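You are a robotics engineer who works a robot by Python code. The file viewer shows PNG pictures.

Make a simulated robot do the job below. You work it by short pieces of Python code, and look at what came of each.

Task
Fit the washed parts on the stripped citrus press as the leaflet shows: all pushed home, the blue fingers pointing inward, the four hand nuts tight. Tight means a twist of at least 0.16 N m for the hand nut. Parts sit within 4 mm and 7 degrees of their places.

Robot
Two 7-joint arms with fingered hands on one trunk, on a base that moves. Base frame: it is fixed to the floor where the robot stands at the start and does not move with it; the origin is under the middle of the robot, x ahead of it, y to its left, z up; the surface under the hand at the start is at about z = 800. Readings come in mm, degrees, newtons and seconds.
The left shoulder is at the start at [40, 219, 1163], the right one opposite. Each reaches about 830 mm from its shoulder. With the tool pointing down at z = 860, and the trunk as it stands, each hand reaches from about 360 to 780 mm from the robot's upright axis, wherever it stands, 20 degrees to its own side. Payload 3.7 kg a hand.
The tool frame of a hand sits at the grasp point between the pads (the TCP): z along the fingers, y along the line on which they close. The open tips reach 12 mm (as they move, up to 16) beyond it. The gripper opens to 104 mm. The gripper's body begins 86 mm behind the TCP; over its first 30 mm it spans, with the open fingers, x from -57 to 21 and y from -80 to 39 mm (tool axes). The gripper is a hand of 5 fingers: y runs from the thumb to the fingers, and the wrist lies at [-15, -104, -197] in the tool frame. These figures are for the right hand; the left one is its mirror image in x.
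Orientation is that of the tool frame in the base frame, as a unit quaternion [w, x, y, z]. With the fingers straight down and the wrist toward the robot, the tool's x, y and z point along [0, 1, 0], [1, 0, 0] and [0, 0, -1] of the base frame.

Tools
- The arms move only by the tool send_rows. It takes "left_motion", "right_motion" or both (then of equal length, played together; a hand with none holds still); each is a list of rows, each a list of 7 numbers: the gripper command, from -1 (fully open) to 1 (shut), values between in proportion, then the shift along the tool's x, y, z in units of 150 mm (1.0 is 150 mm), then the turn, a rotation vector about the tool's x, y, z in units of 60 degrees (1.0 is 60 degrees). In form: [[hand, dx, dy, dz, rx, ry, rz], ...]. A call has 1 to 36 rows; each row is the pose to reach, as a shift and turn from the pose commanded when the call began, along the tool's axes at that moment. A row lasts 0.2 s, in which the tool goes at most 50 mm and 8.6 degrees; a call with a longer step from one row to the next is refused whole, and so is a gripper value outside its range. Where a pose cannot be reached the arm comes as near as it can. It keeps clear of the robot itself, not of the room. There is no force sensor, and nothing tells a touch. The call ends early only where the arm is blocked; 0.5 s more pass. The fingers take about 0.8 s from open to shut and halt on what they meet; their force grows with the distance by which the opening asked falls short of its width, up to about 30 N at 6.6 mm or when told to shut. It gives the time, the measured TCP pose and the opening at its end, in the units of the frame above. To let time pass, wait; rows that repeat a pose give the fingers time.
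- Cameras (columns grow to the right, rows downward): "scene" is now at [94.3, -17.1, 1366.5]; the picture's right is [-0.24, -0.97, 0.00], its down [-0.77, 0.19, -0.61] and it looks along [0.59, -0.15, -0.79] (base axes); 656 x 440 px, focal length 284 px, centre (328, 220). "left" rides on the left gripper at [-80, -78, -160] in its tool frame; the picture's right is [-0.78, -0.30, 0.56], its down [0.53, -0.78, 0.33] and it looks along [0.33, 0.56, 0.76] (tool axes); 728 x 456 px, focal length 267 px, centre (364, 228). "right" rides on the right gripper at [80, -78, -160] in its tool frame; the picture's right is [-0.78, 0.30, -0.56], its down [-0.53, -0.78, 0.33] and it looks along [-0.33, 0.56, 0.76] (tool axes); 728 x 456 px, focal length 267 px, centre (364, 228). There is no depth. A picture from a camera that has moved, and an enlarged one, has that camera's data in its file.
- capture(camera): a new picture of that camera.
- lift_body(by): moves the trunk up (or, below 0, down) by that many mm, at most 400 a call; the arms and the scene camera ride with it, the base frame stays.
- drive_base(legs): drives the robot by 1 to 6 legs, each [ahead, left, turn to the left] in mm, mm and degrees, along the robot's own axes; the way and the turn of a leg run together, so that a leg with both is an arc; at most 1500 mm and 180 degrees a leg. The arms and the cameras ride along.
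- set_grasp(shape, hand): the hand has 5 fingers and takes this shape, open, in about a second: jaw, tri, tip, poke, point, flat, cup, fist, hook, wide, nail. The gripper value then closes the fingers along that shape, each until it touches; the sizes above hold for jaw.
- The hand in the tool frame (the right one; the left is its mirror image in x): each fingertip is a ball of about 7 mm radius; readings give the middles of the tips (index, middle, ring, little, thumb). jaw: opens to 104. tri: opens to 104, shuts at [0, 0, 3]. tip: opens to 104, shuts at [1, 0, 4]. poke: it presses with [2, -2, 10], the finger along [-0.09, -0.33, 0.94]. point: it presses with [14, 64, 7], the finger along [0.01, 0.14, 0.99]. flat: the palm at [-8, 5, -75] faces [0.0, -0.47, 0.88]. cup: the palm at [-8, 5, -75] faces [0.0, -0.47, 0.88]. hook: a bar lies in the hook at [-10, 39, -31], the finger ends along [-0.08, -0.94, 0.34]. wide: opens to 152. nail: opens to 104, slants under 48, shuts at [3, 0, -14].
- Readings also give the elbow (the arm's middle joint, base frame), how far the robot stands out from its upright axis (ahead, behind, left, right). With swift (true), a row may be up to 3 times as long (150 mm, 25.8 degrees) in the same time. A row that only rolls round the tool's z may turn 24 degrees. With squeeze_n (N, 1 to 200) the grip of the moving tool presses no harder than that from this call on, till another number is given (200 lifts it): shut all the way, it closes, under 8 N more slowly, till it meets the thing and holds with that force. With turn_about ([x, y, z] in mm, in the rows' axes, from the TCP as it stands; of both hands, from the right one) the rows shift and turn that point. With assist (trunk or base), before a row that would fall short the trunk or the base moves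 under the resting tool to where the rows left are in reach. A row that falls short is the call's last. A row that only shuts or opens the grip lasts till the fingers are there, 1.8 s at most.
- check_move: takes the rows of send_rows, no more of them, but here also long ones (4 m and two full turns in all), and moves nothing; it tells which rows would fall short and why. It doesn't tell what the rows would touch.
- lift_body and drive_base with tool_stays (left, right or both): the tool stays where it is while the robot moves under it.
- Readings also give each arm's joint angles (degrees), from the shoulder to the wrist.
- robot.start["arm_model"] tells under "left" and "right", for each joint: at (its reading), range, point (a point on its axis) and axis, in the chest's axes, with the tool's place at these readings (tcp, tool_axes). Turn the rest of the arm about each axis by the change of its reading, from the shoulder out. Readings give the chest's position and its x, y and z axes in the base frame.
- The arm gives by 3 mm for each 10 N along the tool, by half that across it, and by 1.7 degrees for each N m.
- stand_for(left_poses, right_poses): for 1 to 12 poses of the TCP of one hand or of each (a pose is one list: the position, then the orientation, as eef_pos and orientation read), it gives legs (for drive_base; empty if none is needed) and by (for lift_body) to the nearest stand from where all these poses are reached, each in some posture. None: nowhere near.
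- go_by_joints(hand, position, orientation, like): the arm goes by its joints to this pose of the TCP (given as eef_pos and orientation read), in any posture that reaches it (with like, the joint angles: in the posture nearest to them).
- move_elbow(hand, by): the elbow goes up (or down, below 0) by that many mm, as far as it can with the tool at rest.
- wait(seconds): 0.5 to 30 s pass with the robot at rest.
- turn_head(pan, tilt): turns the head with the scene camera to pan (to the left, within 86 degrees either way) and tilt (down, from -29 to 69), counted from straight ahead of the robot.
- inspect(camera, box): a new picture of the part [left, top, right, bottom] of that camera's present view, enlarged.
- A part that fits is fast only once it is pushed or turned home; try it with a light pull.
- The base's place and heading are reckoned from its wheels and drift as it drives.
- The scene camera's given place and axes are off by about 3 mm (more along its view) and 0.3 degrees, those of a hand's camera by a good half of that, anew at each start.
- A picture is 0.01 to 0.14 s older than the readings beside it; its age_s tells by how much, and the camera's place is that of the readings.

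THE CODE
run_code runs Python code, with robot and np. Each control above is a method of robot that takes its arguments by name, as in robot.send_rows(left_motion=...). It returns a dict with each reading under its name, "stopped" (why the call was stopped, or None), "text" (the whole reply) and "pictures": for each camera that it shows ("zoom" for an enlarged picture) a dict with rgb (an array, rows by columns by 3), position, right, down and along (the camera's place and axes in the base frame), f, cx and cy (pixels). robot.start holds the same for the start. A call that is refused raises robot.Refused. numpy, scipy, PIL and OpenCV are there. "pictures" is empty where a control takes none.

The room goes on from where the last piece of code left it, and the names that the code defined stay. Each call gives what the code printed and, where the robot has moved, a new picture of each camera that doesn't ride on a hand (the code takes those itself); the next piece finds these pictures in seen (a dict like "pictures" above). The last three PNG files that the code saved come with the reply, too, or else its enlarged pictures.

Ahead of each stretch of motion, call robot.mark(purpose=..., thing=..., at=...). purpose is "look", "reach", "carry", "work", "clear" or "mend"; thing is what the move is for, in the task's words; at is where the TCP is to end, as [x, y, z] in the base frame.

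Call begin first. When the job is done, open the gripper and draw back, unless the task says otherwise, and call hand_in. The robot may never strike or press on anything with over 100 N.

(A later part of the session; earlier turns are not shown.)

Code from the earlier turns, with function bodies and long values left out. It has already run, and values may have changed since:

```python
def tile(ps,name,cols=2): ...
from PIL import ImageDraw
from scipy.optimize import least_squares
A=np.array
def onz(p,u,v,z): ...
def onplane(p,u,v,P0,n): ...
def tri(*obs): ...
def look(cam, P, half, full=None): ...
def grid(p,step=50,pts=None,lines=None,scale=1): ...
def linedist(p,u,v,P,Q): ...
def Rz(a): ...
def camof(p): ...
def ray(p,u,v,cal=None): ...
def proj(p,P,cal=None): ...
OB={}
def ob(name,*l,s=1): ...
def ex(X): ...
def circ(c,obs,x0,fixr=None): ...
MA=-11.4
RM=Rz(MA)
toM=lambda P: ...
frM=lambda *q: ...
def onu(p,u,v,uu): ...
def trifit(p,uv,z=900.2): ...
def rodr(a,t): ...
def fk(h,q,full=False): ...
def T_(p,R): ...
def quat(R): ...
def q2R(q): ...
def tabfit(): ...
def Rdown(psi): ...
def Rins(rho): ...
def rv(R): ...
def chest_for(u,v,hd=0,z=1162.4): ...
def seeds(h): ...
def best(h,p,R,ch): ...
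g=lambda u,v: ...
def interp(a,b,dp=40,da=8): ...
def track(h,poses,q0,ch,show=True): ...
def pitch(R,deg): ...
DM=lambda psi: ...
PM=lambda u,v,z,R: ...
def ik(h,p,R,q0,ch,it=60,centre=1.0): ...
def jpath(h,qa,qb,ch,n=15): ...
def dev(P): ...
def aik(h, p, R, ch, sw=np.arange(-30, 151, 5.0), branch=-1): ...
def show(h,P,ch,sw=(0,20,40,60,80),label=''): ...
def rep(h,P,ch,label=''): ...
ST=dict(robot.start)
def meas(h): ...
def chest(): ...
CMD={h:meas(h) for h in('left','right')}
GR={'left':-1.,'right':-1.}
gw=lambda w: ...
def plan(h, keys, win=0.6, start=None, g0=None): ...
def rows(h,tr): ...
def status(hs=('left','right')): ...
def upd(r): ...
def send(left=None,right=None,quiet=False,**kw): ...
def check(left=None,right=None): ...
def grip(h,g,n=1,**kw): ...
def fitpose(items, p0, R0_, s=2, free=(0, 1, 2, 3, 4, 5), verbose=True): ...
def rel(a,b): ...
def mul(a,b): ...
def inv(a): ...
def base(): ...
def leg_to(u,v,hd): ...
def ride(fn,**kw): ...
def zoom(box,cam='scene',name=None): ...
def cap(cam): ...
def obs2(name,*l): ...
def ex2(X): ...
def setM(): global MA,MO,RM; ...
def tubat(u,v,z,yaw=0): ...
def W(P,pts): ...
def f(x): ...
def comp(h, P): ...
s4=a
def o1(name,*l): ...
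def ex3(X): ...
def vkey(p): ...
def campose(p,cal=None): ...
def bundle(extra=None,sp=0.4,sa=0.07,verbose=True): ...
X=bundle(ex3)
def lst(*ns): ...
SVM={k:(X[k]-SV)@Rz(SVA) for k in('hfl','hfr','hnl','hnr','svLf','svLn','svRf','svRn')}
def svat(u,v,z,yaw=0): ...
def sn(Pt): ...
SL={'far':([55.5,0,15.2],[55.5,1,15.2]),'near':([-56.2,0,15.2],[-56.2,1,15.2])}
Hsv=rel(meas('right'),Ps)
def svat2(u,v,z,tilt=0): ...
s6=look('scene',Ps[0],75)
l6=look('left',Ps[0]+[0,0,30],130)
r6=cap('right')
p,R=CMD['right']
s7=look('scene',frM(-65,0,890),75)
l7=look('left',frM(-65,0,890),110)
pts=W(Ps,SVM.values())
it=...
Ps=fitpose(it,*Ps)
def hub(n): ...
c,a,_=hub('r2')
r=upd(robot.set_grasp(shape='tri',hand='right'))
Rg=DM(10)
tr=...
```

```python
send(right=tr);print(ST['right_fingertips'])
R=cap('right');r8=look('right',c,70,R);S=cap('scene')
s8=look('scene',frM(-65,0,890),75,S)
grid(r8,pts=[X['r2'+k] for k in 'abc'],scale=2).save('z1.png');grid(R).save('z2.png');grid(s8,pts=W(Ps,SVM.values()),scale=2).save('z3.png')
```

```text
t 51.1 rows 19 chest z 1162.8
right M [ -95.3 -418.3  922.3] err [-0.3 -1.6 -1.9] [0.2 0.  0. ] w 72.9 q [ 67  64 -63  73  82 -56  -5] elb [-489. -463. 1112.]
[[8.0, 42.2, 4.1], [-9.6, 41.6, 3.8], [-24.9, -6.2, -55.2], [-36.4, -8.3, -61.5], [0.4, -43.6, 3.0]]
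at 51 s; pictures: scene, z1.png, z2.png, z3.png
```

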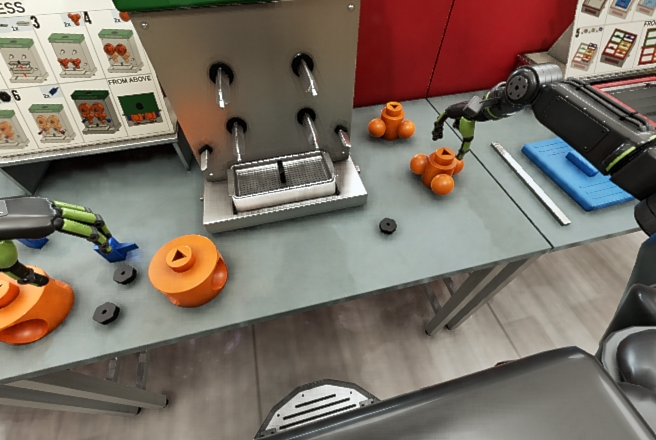

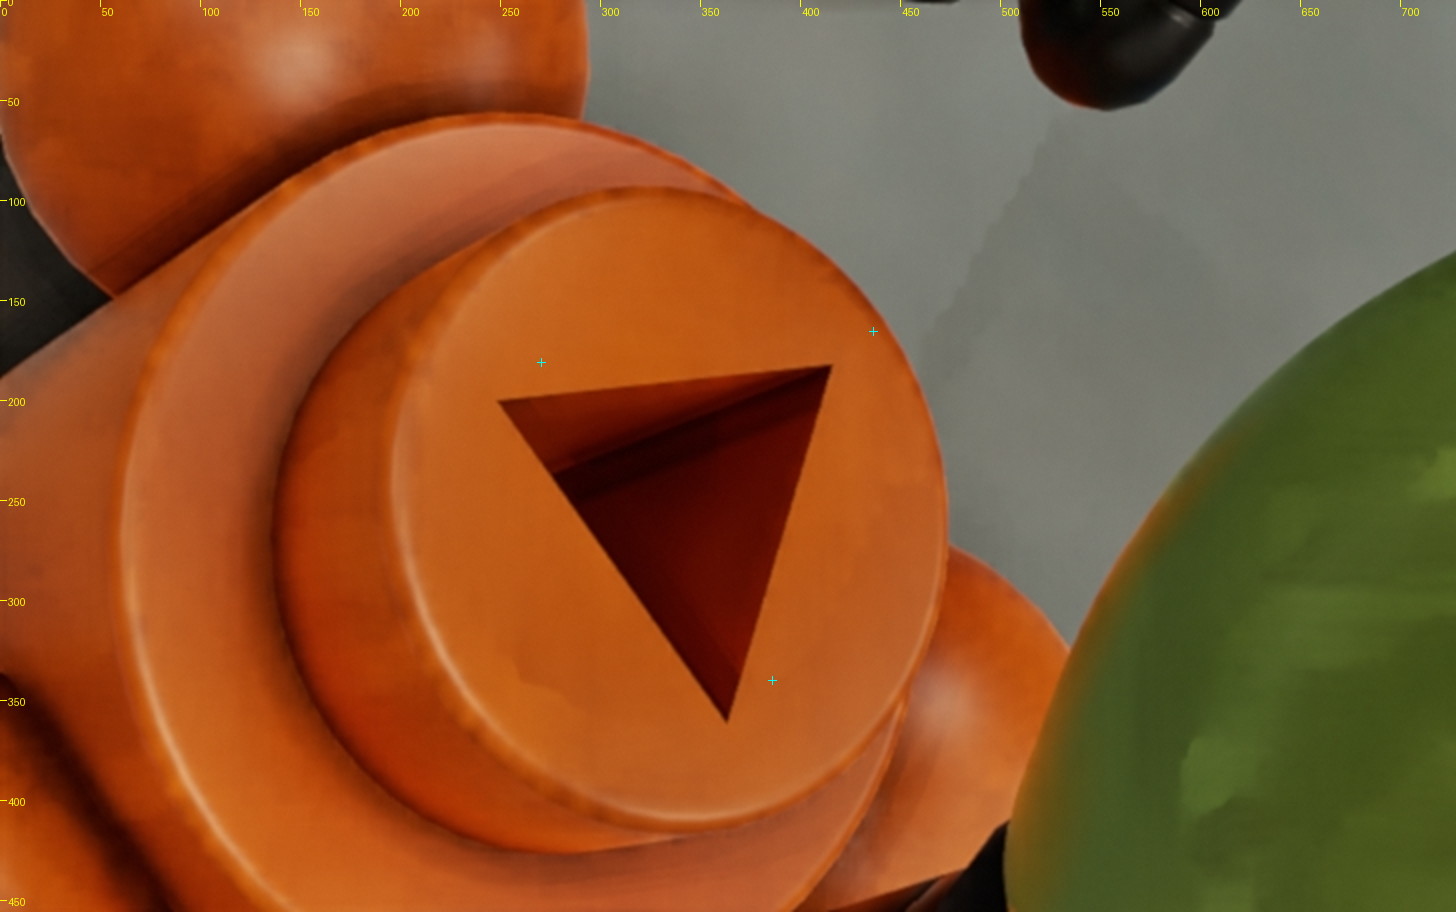

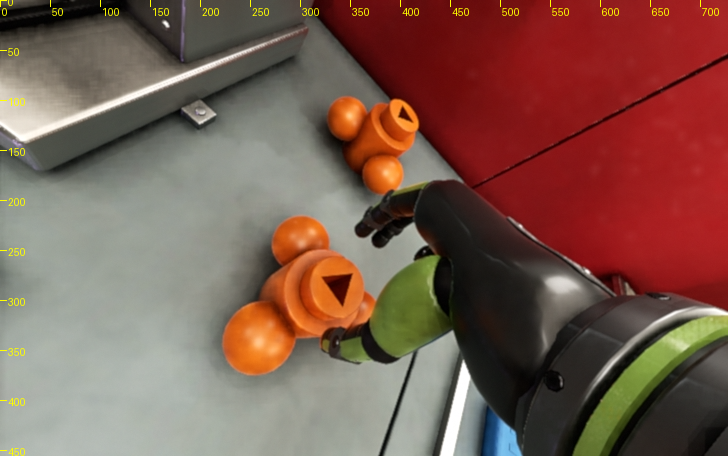

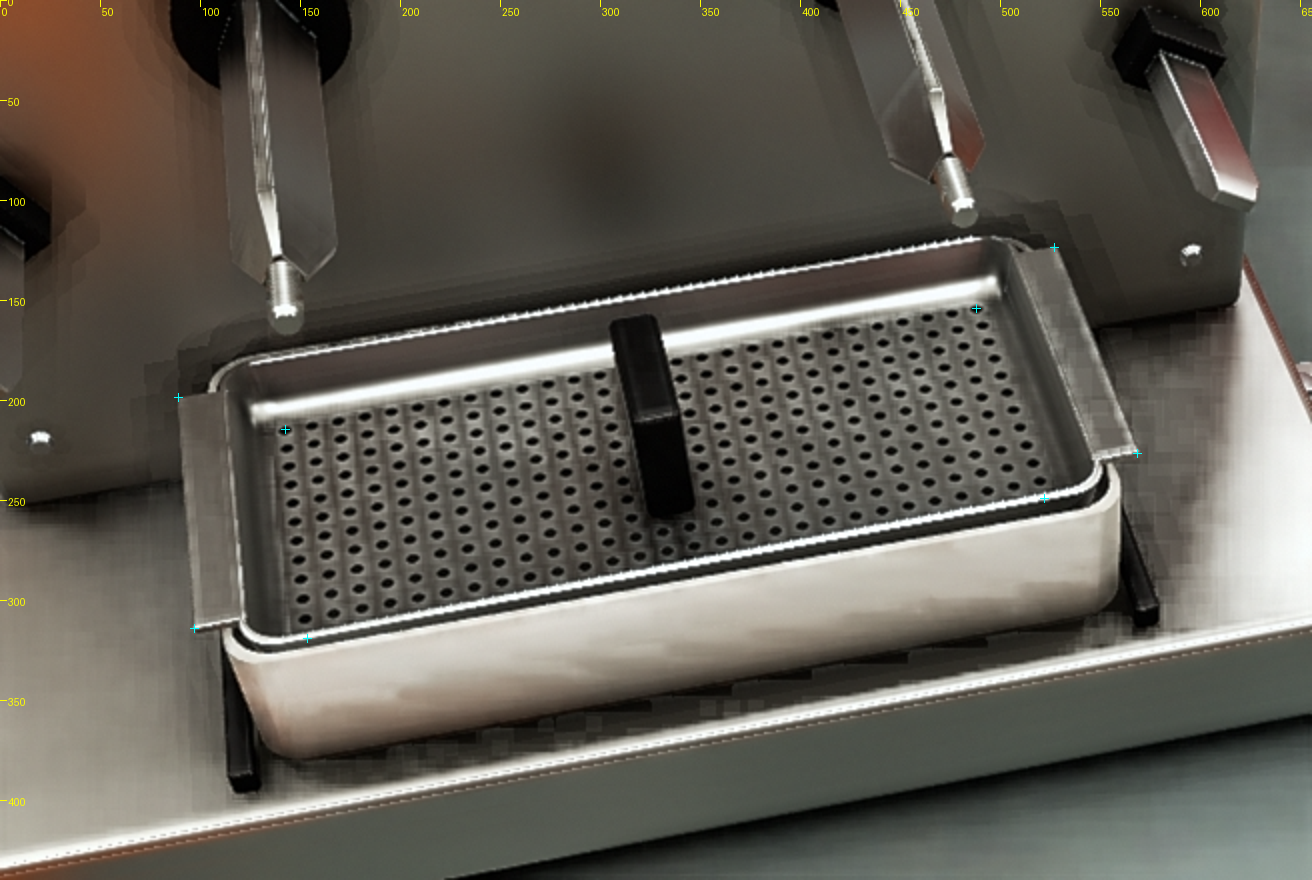

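```python
r8b=zoom([370,90,440,134],'right');r8c=zoom([0,20,260,180],'right')
tile([grid(r8b),grid(r8c)],'z1.png')
obs2('r2a',(r8,833,365));obs2('r2c',(r8,497,401));obs2('r2b',(r8,727,723))
lst('r2a','r2b','r2c')
for k in 'abc': print(tri(*OB['r2'+k]),toM(tri(*OB['r2'+k])[0]))
```

```text
r2a [ -78.9 -421.4  896.1] [0.7, 1.7, 2.1]
r2b [-106.8 -428.3  896.2] [0.5, 1.7, 2.0]
r2c [ -99.2 -400.3  896.2] [0.9, 1.5, 2.1]
(array([ 388.6, -734.3,  898.4]), [0.7, 1.7, 2.1]) [ -82.6 -418.7  898.4]
(array([ 359.6, -734.9,  899.4]), [0.5, 1.7, 2.0]) [-110.9 -424.8  899.4]
(array([ 372.9, -710. ,  898.5]), [0.9, 1.5, 2.1]) [-102.6 -397.9  898.5]
at 51 s; pictures: z1.png
```

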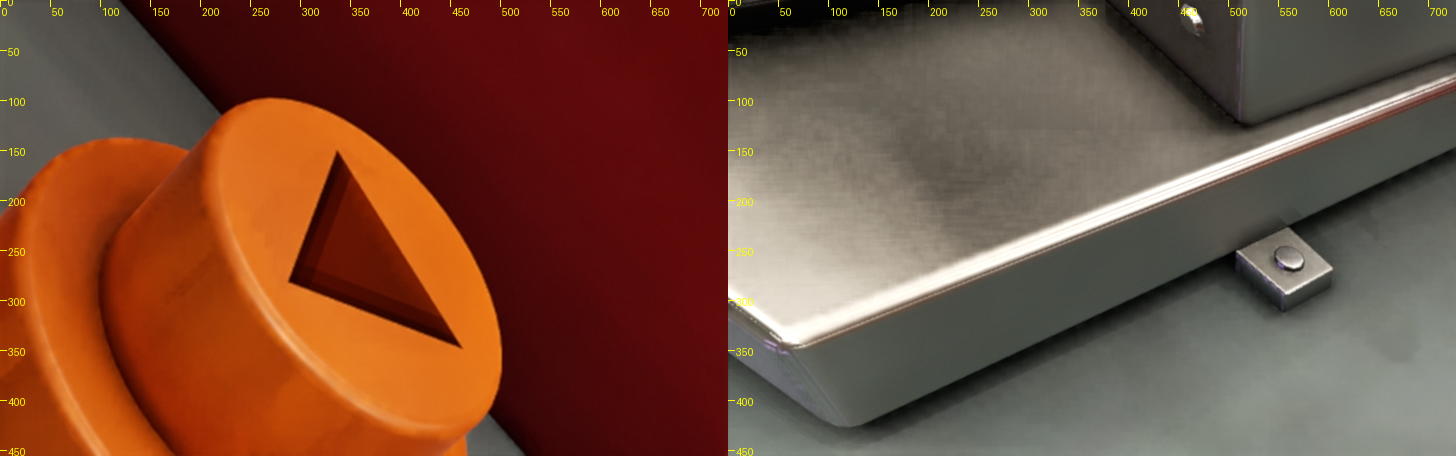

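```python
o1('r1a',(r8b,337,151));o1('r1b',(r8b,463,348));o1('r1c',(r8b,288,282));o1('baseFR',(r8c,66,346))
obs2('tLL',(s8,287,323));obs2('tLR',(s8,964,216))
def ex4(X):
    r=ex2(X);z=A([X[k][2] for k in('r1a','r1b','r1c','r2a','r2b','r2c')]);return r+list((z-z.mean())/.3)
X=bundle(ex4);setM();lst('tLL','tLR','baseFR','n4','d1a','d2a','b1nlb','r1a','r1b','r1c','r2a','r2b','r2c')
print(ST['robot x, y, heading'])
```

```text
{'scene': [-0.08, 0.01, -0.83, -0.12, 0.04, 0.22], 'left': [1.34, 0.77, 3.05, 0.03, -0.05, 0.03], 'right': [0.18, -2.06, 2.38, -0.05, -0.18, -0.02]} {0: [-0.15, 1.53, -0.01], 1: [0.0, 0.0, 0.0]} rms 0.53 sd [0.8 0.9 1.2 0.5 0.7 1.  0.9 0.6 1. ]
('scene', 0, 94.3, -17.1, 1366.5) 58 [-0.15, 0.06, -0.01, 0.02, -0.02, -0.01]
('left', 0, 396.3, 201.8, 1384.7) 23 [-0.06, -0.01, 0.42, -0.0, -0.09, 0.05]
('right', 0, 201.8, -14.8, 1435.2) 35 [0.2, 0.03, -0.37, 0.02, 0.04, -0.05]
('left', 0, 456.9, 11.9, 1009.6) 5 [0.22, -0.15, -0.13, 0.01, 0.02, -0.04]
('left', 1, 229.6, 93.3, 1158.3) 10 [0.16, -0.59, 0.23, 0.09, 0.07, -0.02]
('right', 1, 86.9, -232.4, 1435.8) 30 [0.11, 0.06, -0.3, -0.01, 0.02, 0.02]
('right', 1, 86.1, -233.4, 1437.2) 1 [-0.12, 0.04, -0.06, -0.01, -0.05, -0.02]
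('right', 1, 95.4, -391.8, 927.9) 7 [-0.42, 0.16, 0.62, -0.06, -0.07, 0.03]
('scene', 1, -18.9, -212.9, 1366.6) 35 [0.04, -0.11, -0.02, -0.01, 0.0, 0.02]
('left', 1, 197.1, -169.8, 1083.3) 19 [-0.37, 0.27, 0.43, -0.02, -0.04, 0.01]
('scene', 1, -17.5, -213.8, 1365.0) 3 [0.07, 0.03, 0.05, -0.01, 0.02, 0.0]
('scene', 1, -17.9, -213.0, 1367.1) 2 [0.05, -0.02, -0.01, 0.01, 0.01, 0.0]
('left', 1, 282.8, -362.4, 1028.2) 11 [0.15, 0.53, -0.89, -0.08, 0.03, -0.0]
('right', 1, 297.7, -650.0, 1080.8) 7 [0.25, -0.44, 0.15, 0.05, 0.04, 0.02]
('scene', 1, -18.5, -211.7, 1365.6) 6 [-0.01, 0.03, -0.01, -0.01, -0.01, -0.0]
M [ 549.8 -340.2    0. ] -11.395157062045143
tLL [-123.    78.1  996.8] [0.4, 0.4, 0.2, 0.2, 0.5, 0.2, 0.2, 0.1]
tLR [-123.   -78.1  996.8] [0.6, 0.9, 0.3, 0.3, 0.1, 0.2, 0.1, 0.2]
baseFR [-136.8 -197.9  845.3] [0.8, 0.8, 0.5, 0.7, 0.1, 0.2, 0.3]
n4 [-221.6 -224.8  819.5] [0.2, 0.4, 0.4, 0.3]
d1a [-241.   552.4  896.9] [0.1, 0.1, 0.1]
d2a [-230.4  227.5  896.9] [0.1, 0.1, 0.2]
b1nlb [-158.1  417.7  797.6] [0.3, 0.1, 0.2]
r1a [ 151.3 -359.5  897.7] [0.4, 0.3, 0.1]
r1b [ 142.6 -386.8  897.7] [0.2, 0.3, 0.1]
r1c [ 123.5 -365.4  897.7] [0.1, 0.3, 0.3]
r2a [ -80.5 -419.2  897.7] [0.2, 0.2, 0.1]
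r2b [-108.4 -426.3  897.8] [0.2, 0.2, 0.2]
r2c [-100.6 -398.5  897.7] [0.2, 0.1, 0.1]
[-107.2, -180.4, -11.2]
at 51 s; pictures: none, as the robot has not moved
```

```python
c,a,_=hub('r2');P2=(c,DM(a));print(toM(c),a)
def local(P,pic,u,v,s=2):
    o,d=ray(pic,u/s,v/s);return (o-P[0])@P[1],d@P[1]
def cres(P,obs,z,r):
    out=[]
    for pic,u,v in obs:
        o,d=local(P,pic,u,v);q=o+d*(z-o[2])/d[2];out.append(np.linalg.norm(q[:2])-r)
    return out
print('hub base z',least_squares(lambda x:cres(P2,[(r8,272,540),(r8,560,853),(r8,370,310),(s4,850,603)],x[0],23.3),[22]).x)
print('hub r',cres(P2,[(r8,948,520),(r8,660,186),(r8,700,830),(r8,850,292)],0.5,0))
print('core r',cres(P2,[(r8,113,540),(r8,500,112),(r8,268,902),(s4,729,540),(s4,953,580)],23.5,0))
def ball(x,k):
    an=np.radians(60+120*k);return A([x[0]*np.sin(an),x[0]*np.cos(an),x[1]])
def f(x):
    r=[]
    for pic,u,v in[(R,444,676),(R,516,602),(R,590,680),(R,512,750),(R,544,480),(R,606,430),(R,658,480),(s4,747,750),(s4,840,667),(s4,932,752),(s4,836,839),(s4,575,595),(s4,665,507),(s4,655,671),(s4,1010,590)]:
        o,d=local(P2,pic,u,v);r.append(min((np.linalg.norm(np.cross(ball(x,k)-o,d))-x[2] for k in range(3)),key=abs))
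    return r
s=least_squares(f,[52,60,25]);print(s.x,s.fun);BALL=s.x
Rg=DM(10);pg=c-[0,0,10.3]
send(right=plan('right',[(comp('right',(pg+[0,0,22],Rg)),60,gw(62)),(comp('right',(pg,Rg)),50,gw(60))],win=.3));print(ST['right_fingertips'])
grip('right',1.0);print(ST['right_fingertips'])
Hr=rel(meas('right'),P2);print(Hr)
r9=look('right',c,110);grid(r9,pts=[X['r2'+k] for k in 'abc'],scale=2).save('z1.png')
```

```text
[ -96.5 -414.7  897.7] -15.75896796645477
hub base z [22.1]
hub r [np.float64(23.29338684765039), np.float64(23.501604880407164), np.float64(23.76949972492551), np.float64(22.38444222061507)]
core r [np.float64(35.49172491771429), np.float64(35.88908874534272), np.float64(35.019665591704936), np.float64(35.42485893510343), np.float64(35.468025862007174)]
[52.1 60.7 27.9] [ 0.5  0.5 -0.3 -0.1  0.3  0.4 -0.6 -0.1  0.1  0.2 -0.4 -0.2 -0.   0.  -0.2]
t 52.6 rows 5 chest z 1163.8
right M [ -97.5 -415.1  888.6] err [-1.2 -2.  -0.7] [ 0.2 -0.1  0.3] w 60.1 q [ 63  64 -63  73  81 -51  -4] elb [-492. -465. 1098.]
[[8.0, 37.7, 4.7], [-8.7, 36.2, 2.7], [-25.6, -8.4, -55.6], [-35.2, -8.7, -62.1], [0.8, -38.4, 2.9]]
t 53.7 rows 1 chest z 1163.7
right M [ -94.6 -413.6  890.5] err [ 1.6 -0.5  1.2] [ 0.4 -0.3  0.3] w 48.9 q [ 63  64 -63  73  81 -51  -4] elb [-492. -463. 1102.]
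[[9.2, 32.1, 4.3], [-8.8, 28.3, 3.8], [-25.6, -8.4, -55.6], [-35.2, -8.7, -62.1], [-0.4, -35.4, 3.0]]
(array([-0.7, -2. , -7.2]), array([[ 0.9, -0.4, -0. ],
       [ 0.4,  0.9, -0. ],
       [ 0. ,  0. ,  1. ]]))
at 54 s; pictures: scene, z1.png
```

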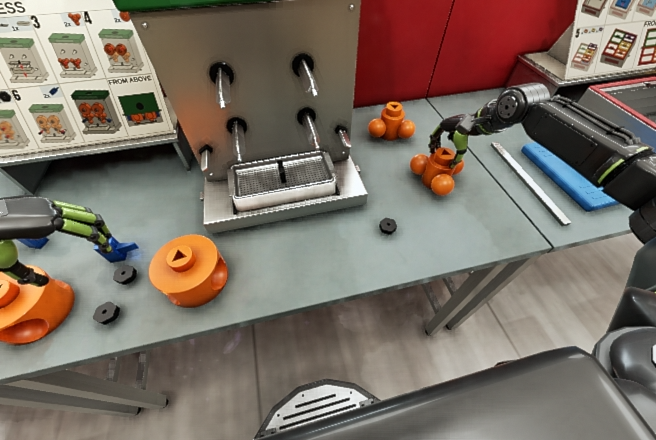

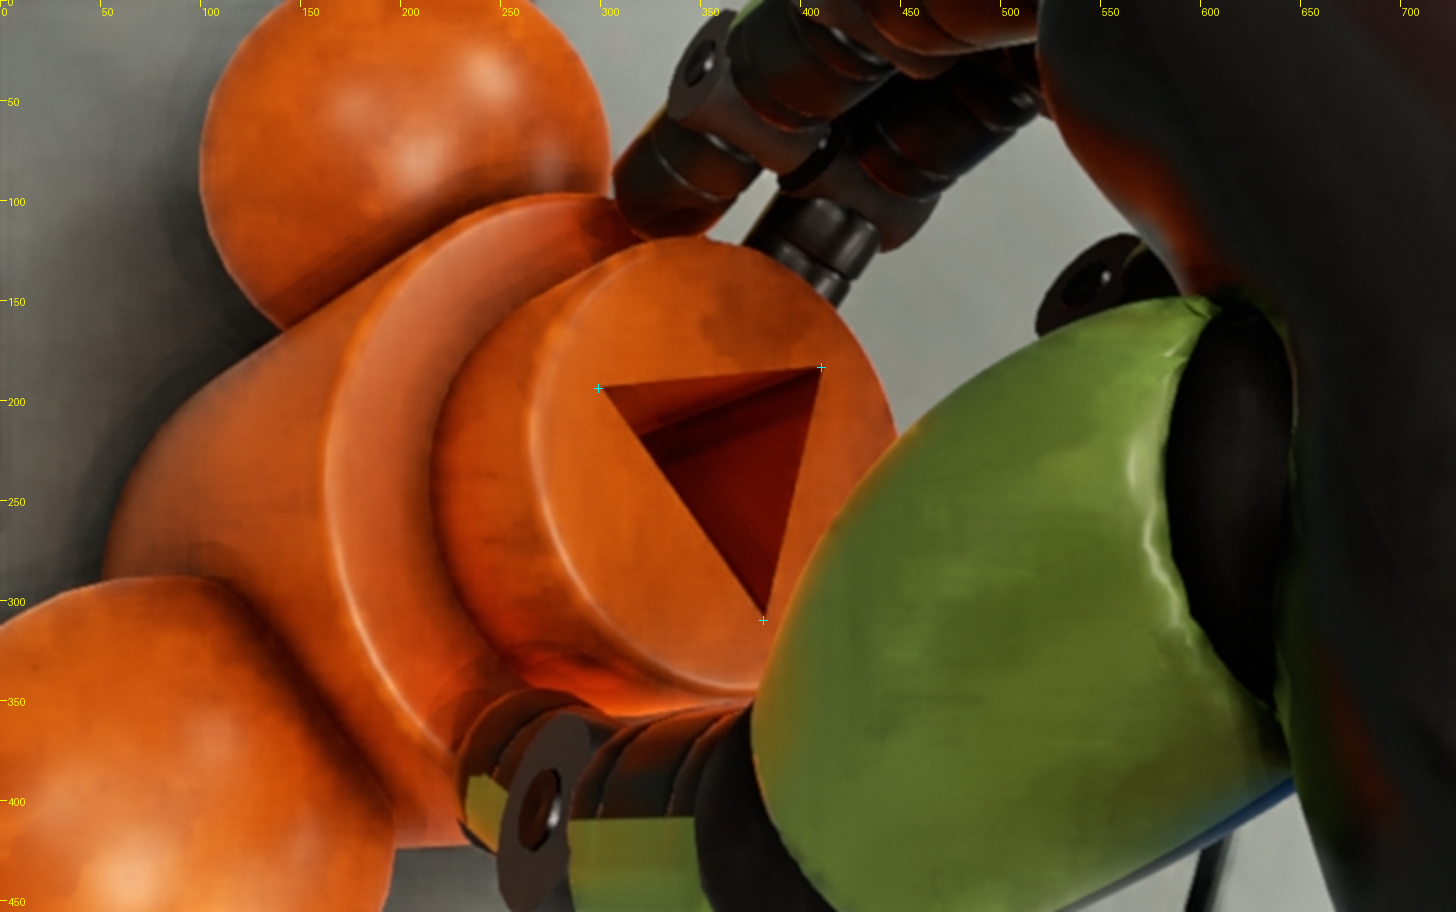

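```python
robot.mark(purpose='carry',thing='ball rotor',at=frM(-98,78,997).tolist())
p,R=CMD['right']
send(right=[(1.,p+[0,0,2],R),(1.,p+[0,0,3.5],R),(1.,p+[0,0,3.5],R)]);print(ST['right_fingertips'])
r9=look('right',c,110);grid(r9,pts=[X['r2'+k] for k in 'abc'],scale=2).save('z1.png')
```

```text
t 54.7 rows 3 chest z 1162.9
right M [ -95.6 -413.7  890.1] err [ 0.6 -0.6 -2.7] [0.3 0.1 0.3] w 33.6 q [ 63  64 -63  73  81 -52  -4] elb [-491. -464. 1101.]
[[8.7, 24.1, 4.2], [-8.7, 25.6, 4.4], [-23.8, -7.0, -64.3], [-35.6, -7.1, -68.0], [0.5, -28.7, 3.2]]
at 55 s; pictures: scene, z1.png
```

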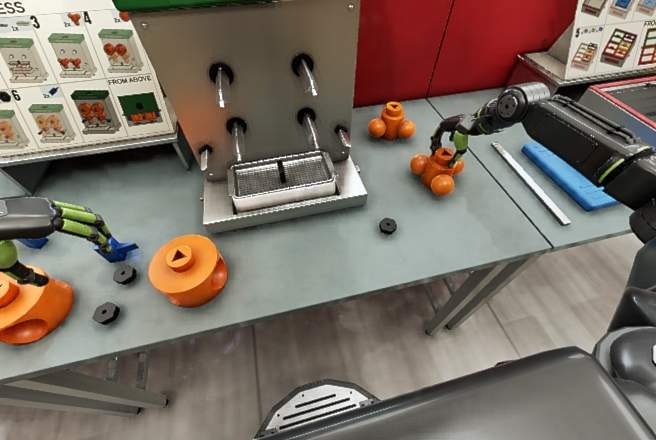

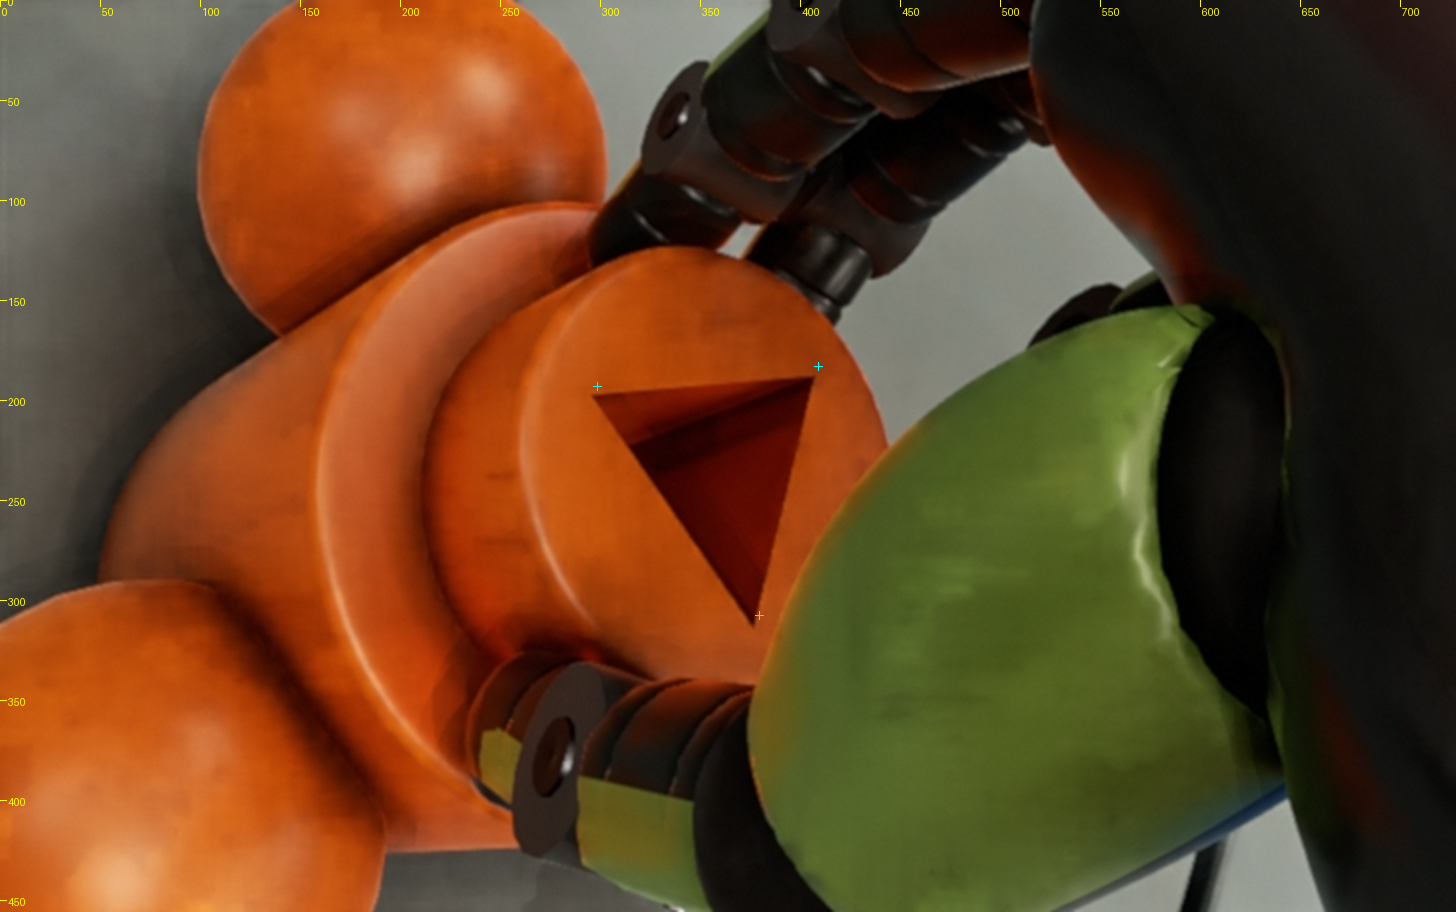

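```python
TRI=[A([16.6*np.sin(t),16.6*np.cos(t),0]) for t in np.radians([0,120,240])]
def nearest(P,pic,uv,cands,s=2):
    q=proj(pic,A(W(P,cands)))*s;return cands[int(np.argmin(np.linalg.norm(q-uv,axis=1)))]
def triitems(P,pic,uvs,s=2): return [('p',nearest(P,pic,A(uv),TRI,s),pic,*uv) for uv in uvs]
Pn=fitpose(triitems(P2,r9,[(814,376),(592,395),(754,628)]),*P2,free=(0,1,5));print(toM(Pn[0]))
Hr=rel(meas('right'),Pn);print(Hr[0],np.degrees(rv(Hr[1])))
ZL,ZU,VS=996.8,1108.6,78.1
def partat(H,u,v,z,roll=0): return mul((frM(u,v,z),Rins(roll)),inv(H))
def audit(h,tr,ch=None):
    ch=ch or chest();o=[]
    for g,p,R in tr:
        s=aik(h,p,R,ch,np.arange(0,110,10.));o.append(-99 if s is None else round(max(x[2] for x in s)))
    print('margins',o)
p,R=CMD['right'];Pe=partat(Hr,-248,VS,ZL)
tr=plan('right',[((p+[0,0,25],R),70,None),((p+RM@A([-15,0,75]),R),150,None),(PM(-200,-400,1005,pitch(DM(15),42)),200,None,33),(PM(-243,-270,1000,pitch(DM(22),80)),200,None,33),((Pe[0]+RM@A([0,-60,0]),Pe[1]),200,None),(Pe,120,None)])
audit('right',tr);check(right=tr)
def clearance(tr,H,pts):
    # most forward point of the held part while it is in front of the press
    o=[]
    for g,p,R in tr:
        q=toM(A(W(mul((p,R),H),pts)));m=np.abs(q[:,1])<215;o.append((round(q[m,0].max()) if m.any() else None,round(q[:,2].min())))
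    print(o)
ROT=[A([80*np.sin(t),80*np.cos(t),z]) for t in np.radians(np.arange(0,360,30)) for z in(45,78)]+[A([36*np.sin(t),36*np.cos(t),99]) for t in np.radians(np.arange(0,360,30))]
clearance(tr,Hr,ROT)
```

```text
res [-0.   0.   0.1  0.1 -0.1 -0.1]
[ -97.8 -414.7  897.7]
[-0.6 -2.3 -7.6] [-0.  -0.2 26.3]
margins [65, 64, 63, 61, 61, 56, 49, 42, 36, 32, 28, 24, 21, 18, 17, 16, 17, 16, 15, 15, 15, 17, 19, 23, 26, 29, 32, 33, 34]
29 rows: every row is in reach
right fingertips at the last pose, as now bent (base frame): [[337.0, -198.0, 1014.0], [334.0, -213.0, 1024.0], [262.0, -227.0, 1001.0], [256.0, -237.0, 1007.0], [330.0, -228.0, 971.0]]
[(None, 804), (None, 811), (None, 826), (None, 848), (None, 864), (None, 876), (None, 881), (None, 886), (None, 891), (None, 894), (None, 895), (None, 896), (None, 897), (None, 897), (None, 898), (None, 900), (-167, 904), (-164, 907), (-148, 909), (-147, 910), (-148, 911), (-148, 913), (-148, 914), (-149, 915), (-149, 916), (-149, 917), (-149, 917), (-149, 917), (-149, 917)]
at 55 s; pictures: scene
```

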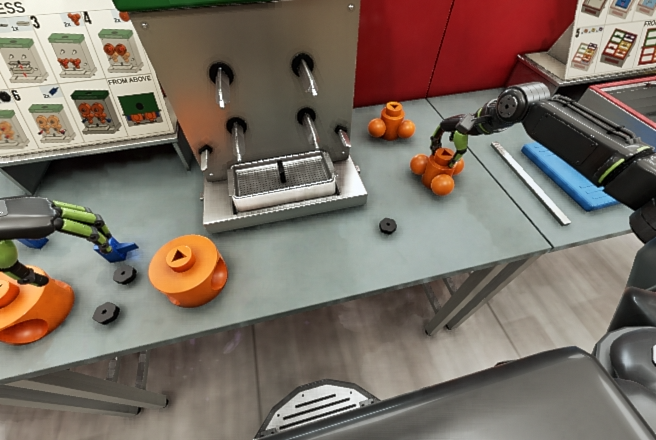

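```python
tr1=plan('right',[((p+[0,0,25],R),70,None),((p+RM@A([-15,0,75]),R),150,None),(PM(-200,-400,1005,pitch(DM(15),42)),200,None,33)])
send(right=tr1);print(ST['right_fingertips'])
def outline(kind):
    c=lambda r,z:[A([r*np.sin(t),r*np.cos(t),z]) for t in np.linspace(0,2*np.pi,49)]
    o=[TRI+TRI[:1],c(23.3,.5)]
    o+=[c(35.5,23.5),c(35.5,99)] if kind=='r' else [c(64.4,23),c(64.4,99)]
    return o
def overlay(pic,P,kind,scale=2):
    im=grid(pic,lines=[W(P,l) for l in outline(kind)],scale=scale)
    if kind=='r':
        d=ImageDraw.Draw(im)
        for k in range(3):
            cc=P[0]+P[1]@ball(BALL,k);o,_=campose(pic);e=cc-o;D=np.linalg.norm(e);e/=D;a=np.cross(e,[0,0,1]);a/=np.linalg.norm(a);b=np.cross(e,a);r_=BALL[2]
            q=[cc-e*r_*r_/D+r_*np.sqrt(1-(r_/D)**2)*(a*np.cos(t)+b*np.sin(t)) for t in np.linspace(0,2*np.pi,40)]
            d.line([tuple(x) for x in proj(pic,A(q))*scale],fill=(0,255,0))
    return im
r9=zoom([200,190,490,400],'right');overlay(r9,mul(meas('right'),Hr),'r').save('z1.png')
```

```text
t 57.8 rows 13 chest z 1160.0
right M [-200.9 -400.2 1002.8] err [-0.9 -0.2 -2.2] [-0.   0.3  0.2] w 32.1 q [  99  103 -112  118    2   -7   71] elb [-688. -500. 1145.]
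[[8.7, 24.1, 4.2], [-9.3, 25.7, 3.8], [-24.9, -4.5, -65.5], [-37.5, -6.4, -70.2], [1.1, -30.1, 3.3]]
at 58 s; pictures: scene, z1.png
```

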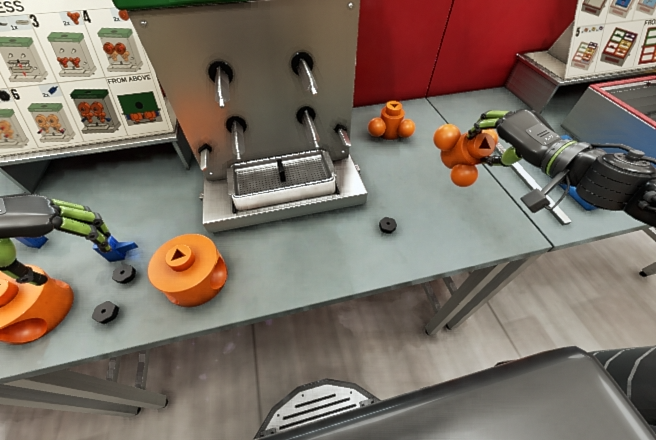

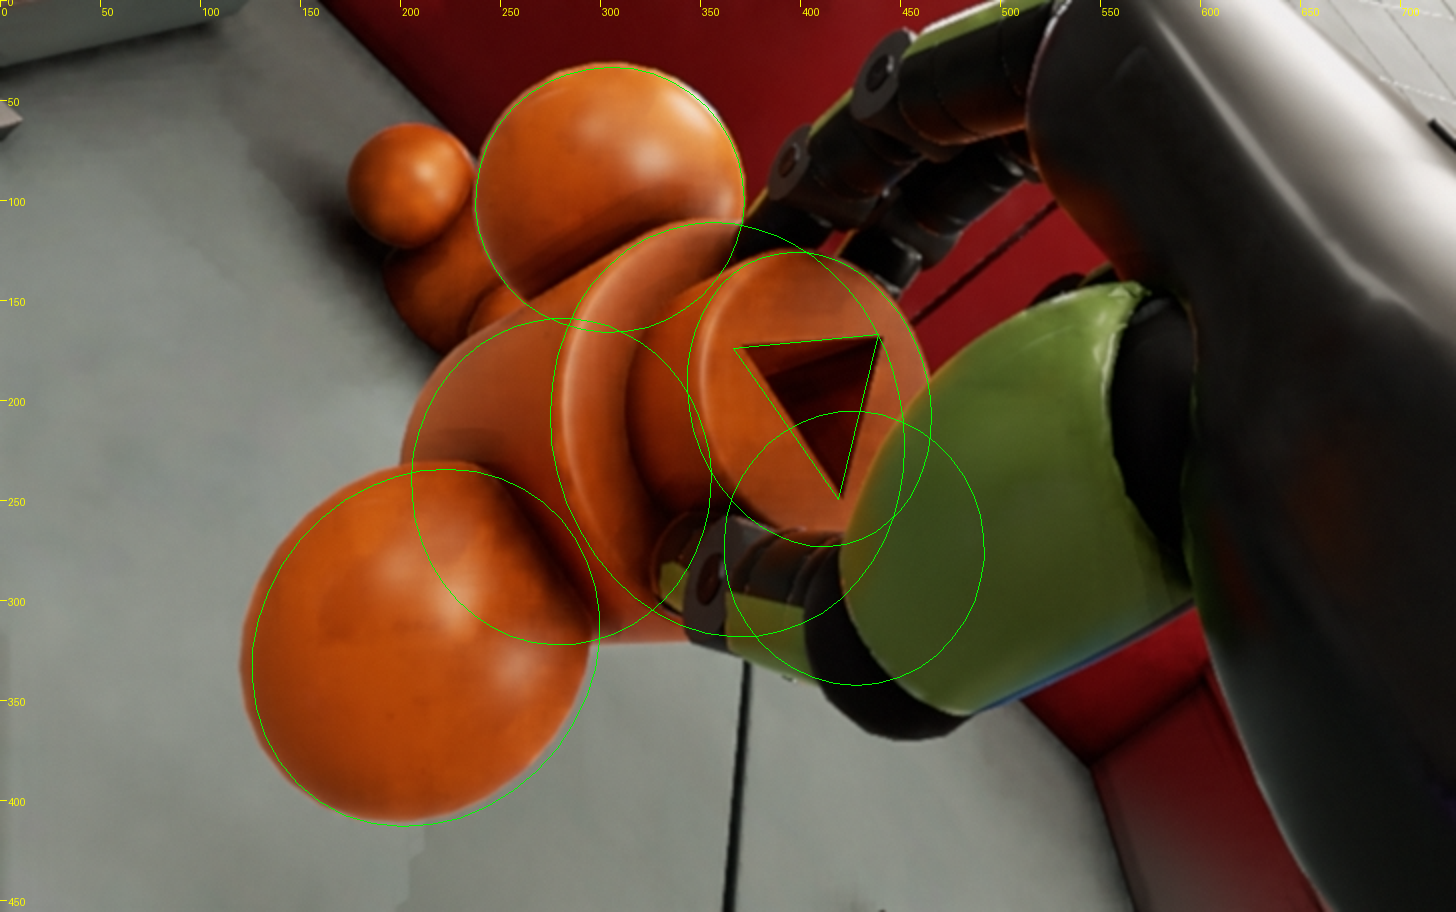

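```python
tr=plan('right',[(PM(-243,-270,1000,pitch(DM(22),80)),200,None,33),((Pe[0]+RM@A([0,-60,0]),Pe[1]),200,None),(Pe,120,None)])
check(right=tr);send(right=tr);print(ST['right_fingertips'])
Pp=mul(meas('right'),Hr)
r9=zoom([150,150,490,400],'right');overlay(r9,Pp,'r').save('z1.png')
cen=frM(-165,VS,ZL)
s9=look('scene',cen,70);overlay(s9,Pp,'r').save('z2.png')
l9=look('left',cen,110);overlay(l9,Pp,'r').save('z3.png')
```

```text
19 rows: every row is in reach
right fingertips at the last pose, as now bent (base frame): [[337.0, -198.0, 1014.0], [334.0, -213.0, 1023.0], [261.0, -227.0, 1004.0], [253.0, -237.0, 1008.0], [330.0, -228.0, 970.0]]
t 62.7 rows 19 chest z 1162.7
right M [-240.3   78.2  997.2] err [ 0.1 -1.4 -1.4] [0.2 0.3 0.5] w 31.7 q [  57   17 -110  111  -74  -94   71] elb [-377. -261.  989.]
[[7.8, 22.3, 4.0], [-10.2, 25.1, 3.7], [-24.9, -4.5, -65.5], [-37.5, -6.4, -70.2], [-0.4, -29.7, 2.5]]
at 63 s; pictures: scene, z1.png, z2.png, z3.png
```

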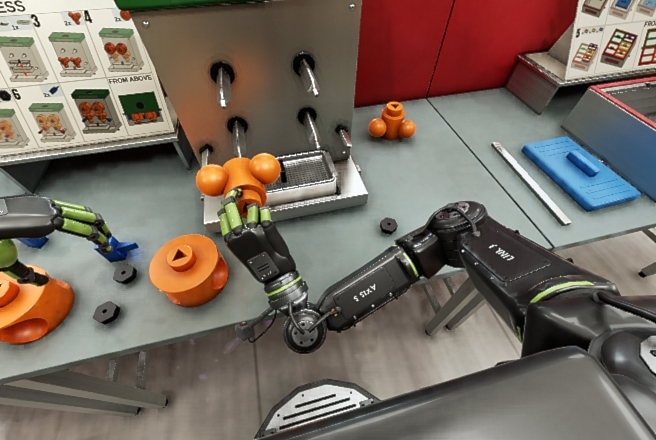

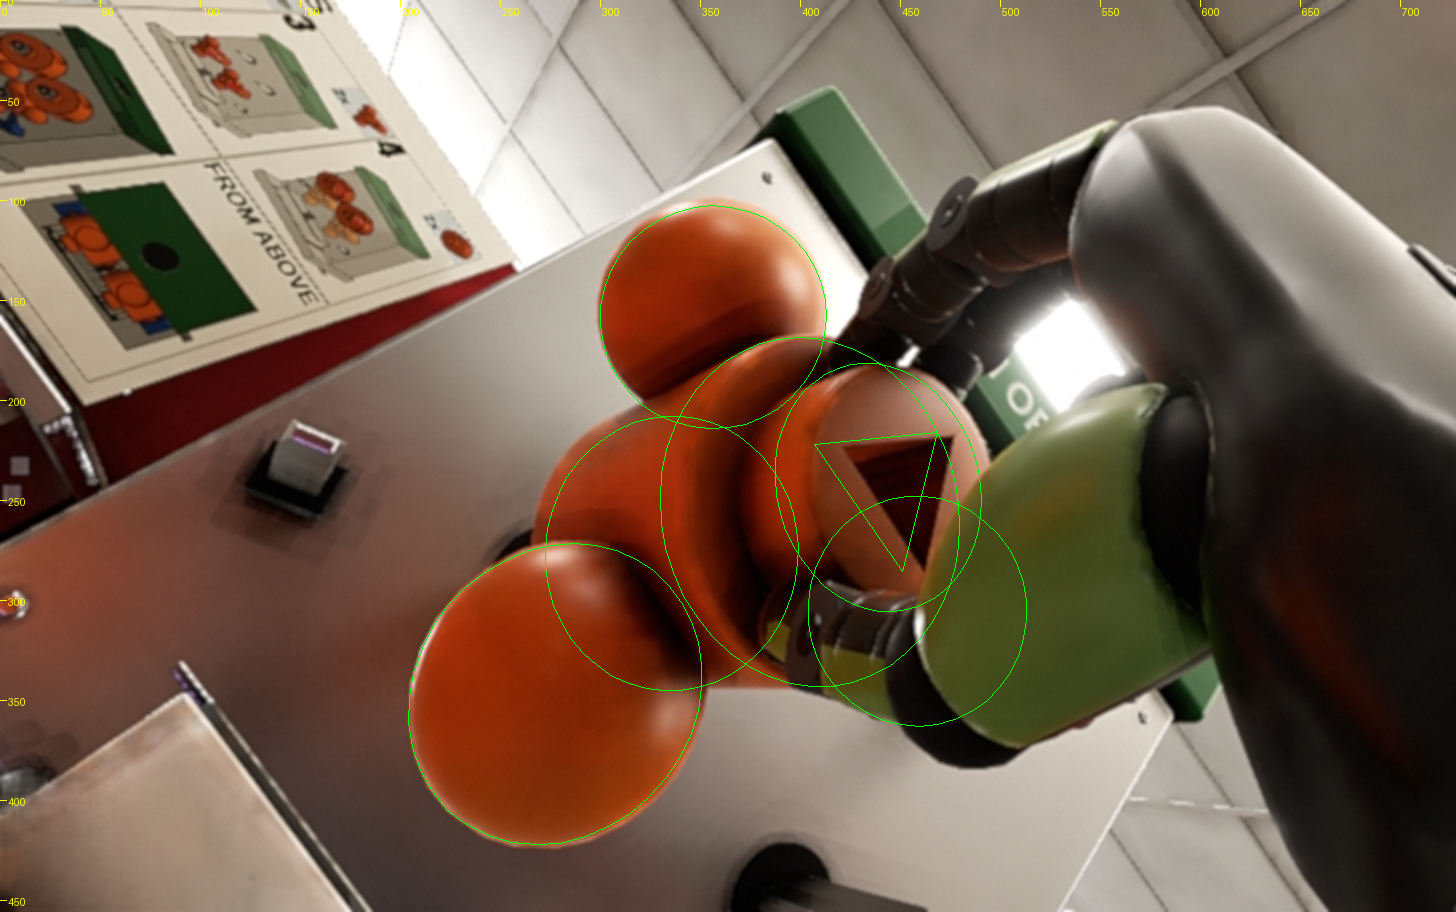

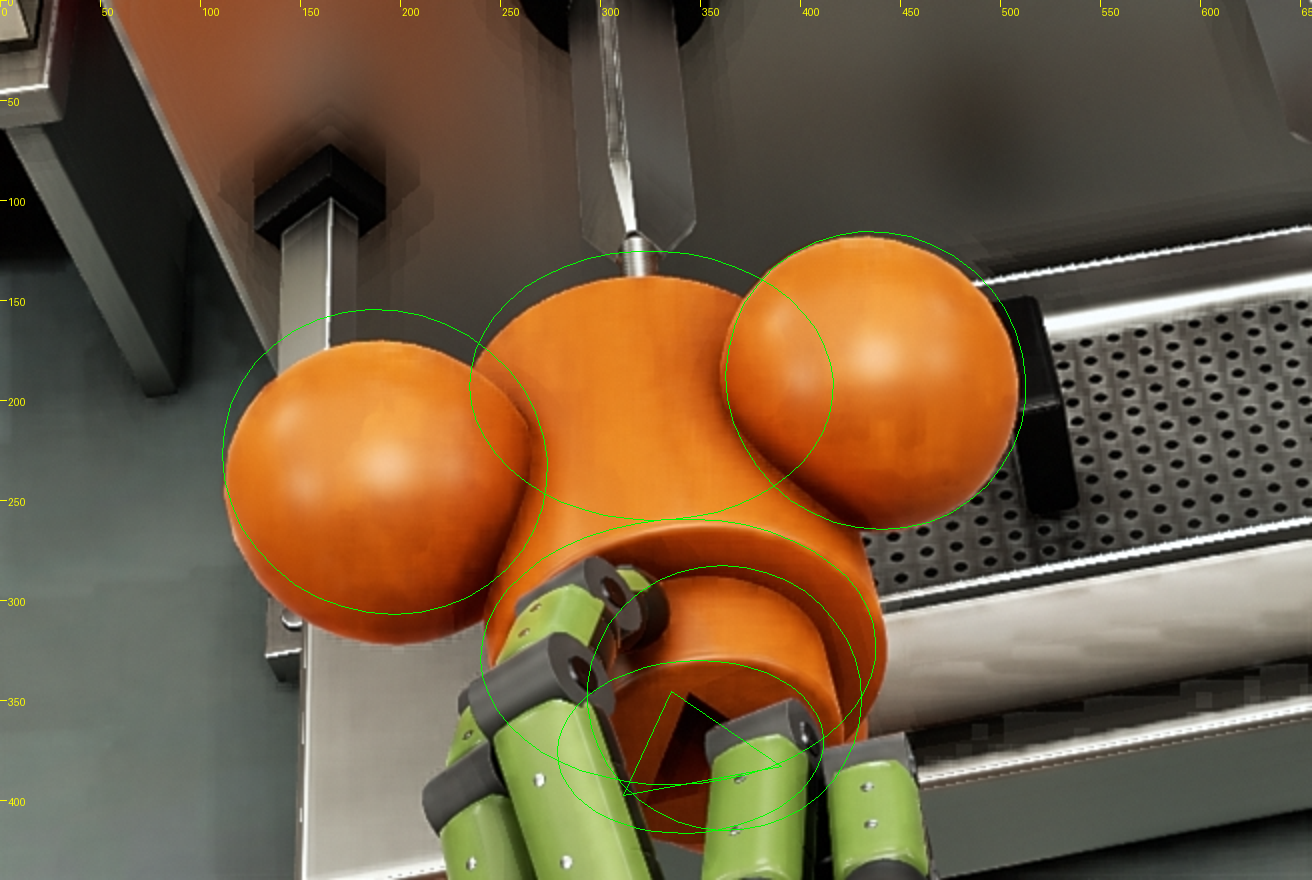

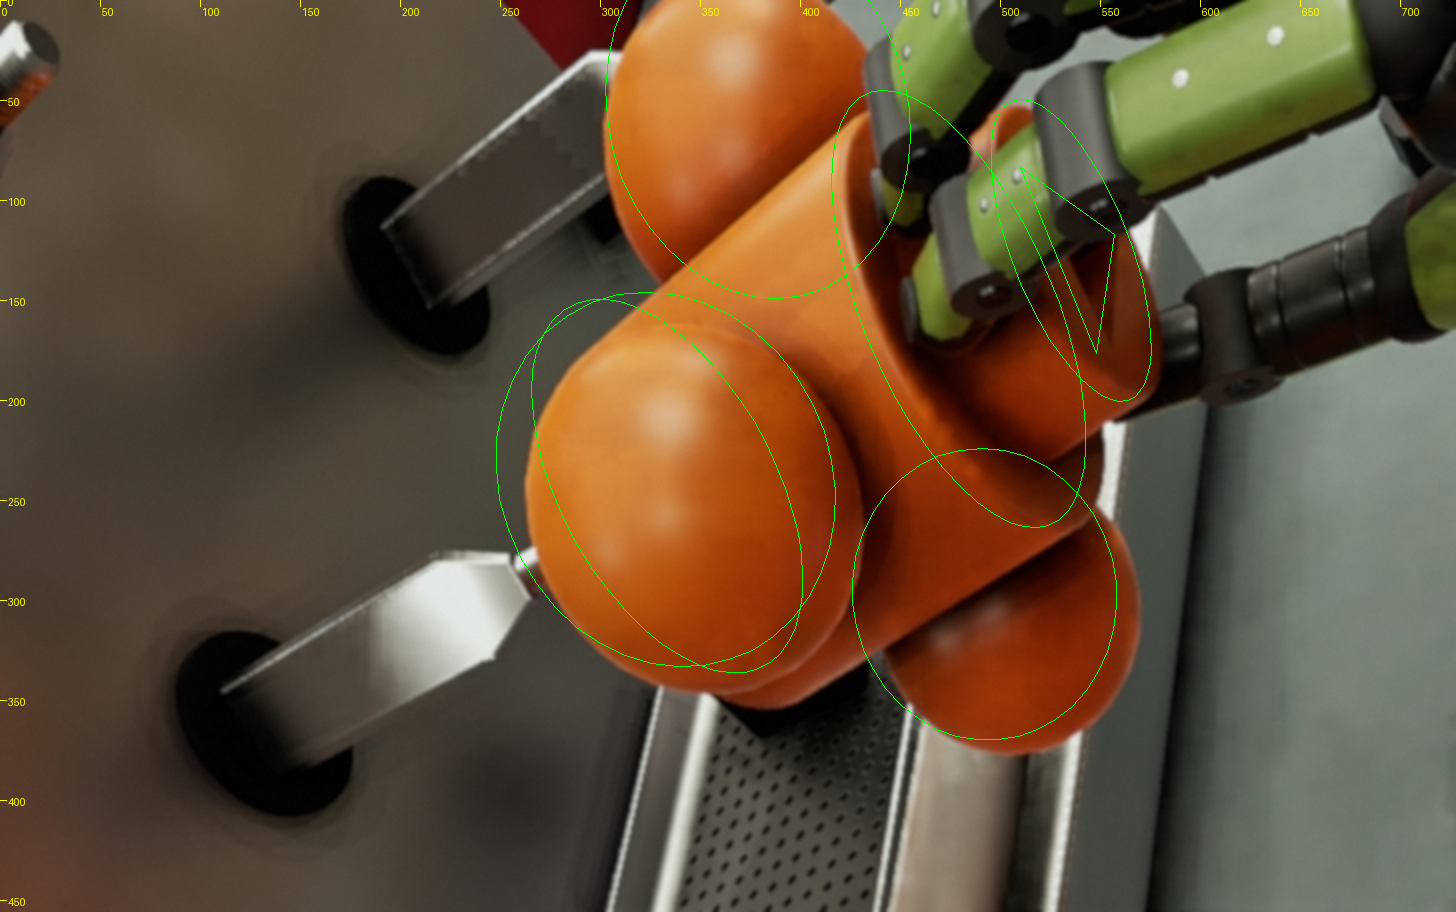

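```python
def ballitems(P,pic,uvs,s=2):
    cs=[ball(BALL,k) for k in range(3)];m=np.mean(uvs,0)
    def e(cc):
        return sum(abs(np.linalg.norm(np.cross(P[0]+P[1]@cc-ray(pic,u/s,v/s)[0],ray(pic,u/s,v/s)[1]))-BALL[2]) for u,v in uvs)
    cc=min(cs,key=e);return [('s',(cc,BALL[2]),pic,u,v) for u,v in uvs]
def ci(z,r,pic,uvs): return [('c',(z,r),pic,u,v) for u,v in uvs]
it=triitems(Pp,r9,[(953,435),(838,446)])+ballitems(Pp,r9,[(597,310),(712,200),(828,310)])+ballitems(Pp,r9,[(408,715),(560,541),(540,848),(700,720)])+ci(.7,23.3,r9,[(868,362),(990,455)])+ci(98.3,35.5,r9,[(535,520),(600,425)])
it+=ballitems(Pp,s9,[(225,490),(380,340),(395,645)])+ballitems(Pp,s9,[(868,236),(1018,385),(880,528),(720,380)])+ci(98.3,35.5,s9,[(645,275),(500,341)])+triitems(Pp,s9,[(689,692)])
it+=ballitems(Pp,l9,[(526,490),(710,693),(680,323)])+ballitems(Pp,l9,[(1140,615),(1010,755)])+ballitems(Pp,l9,[(603,130)])+ci(98.3,35.5,l9,[(770,709)])+ci(.7,23.3,l9,[(1160,350),(1020,104)])
Pn=fitpose(it,*Pp)
def rp(P): print('top',toM(P[0]),'back',toM(P[0]+P[1][:,2]*99),'rot(roll,pitch-down,yaw-left)',np.degrees(rv(P[1]@Rins(0).T))@RM)
rp(Pn);Hr=rel(meas('right'),Pn);print(Hr[0],np.degrees(rv(Hr[1])))
print('stud by left',onu(l9,222/2,691/2,-7.9),'scene',onu(s9,622/2,163/2,-91.8))
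```

```text
res [ 0.   0.2  0.   0.3 -0.5 -0.7  0.5 -0.9  0.4 -0.8  0.   1.1  0.9 -0.2 -0.1 -1.3 -0.5  0.6 -0.1  0.3 -0.7 -0.5 -0.  -1.8 -0.9 -0.  -0.3  3.1 -3.4 -0.5  3.2
  0.6  4.  -0.6 -3.2]
top [-250.6   74.1  996.8] back [-152.1   81.3  991. ] rot(roll,pitch-down,yaw-left) [-0.4  3.3  4.2]
[ -3.4  -2.2 -10.4] [ 2.1  4.1 25.7]
stud by left [  -7.9   81.3 1010.2] scene [ -91.8   77.7 1009.1]
at 63 s; pictures: none, as the robot has not moved
```

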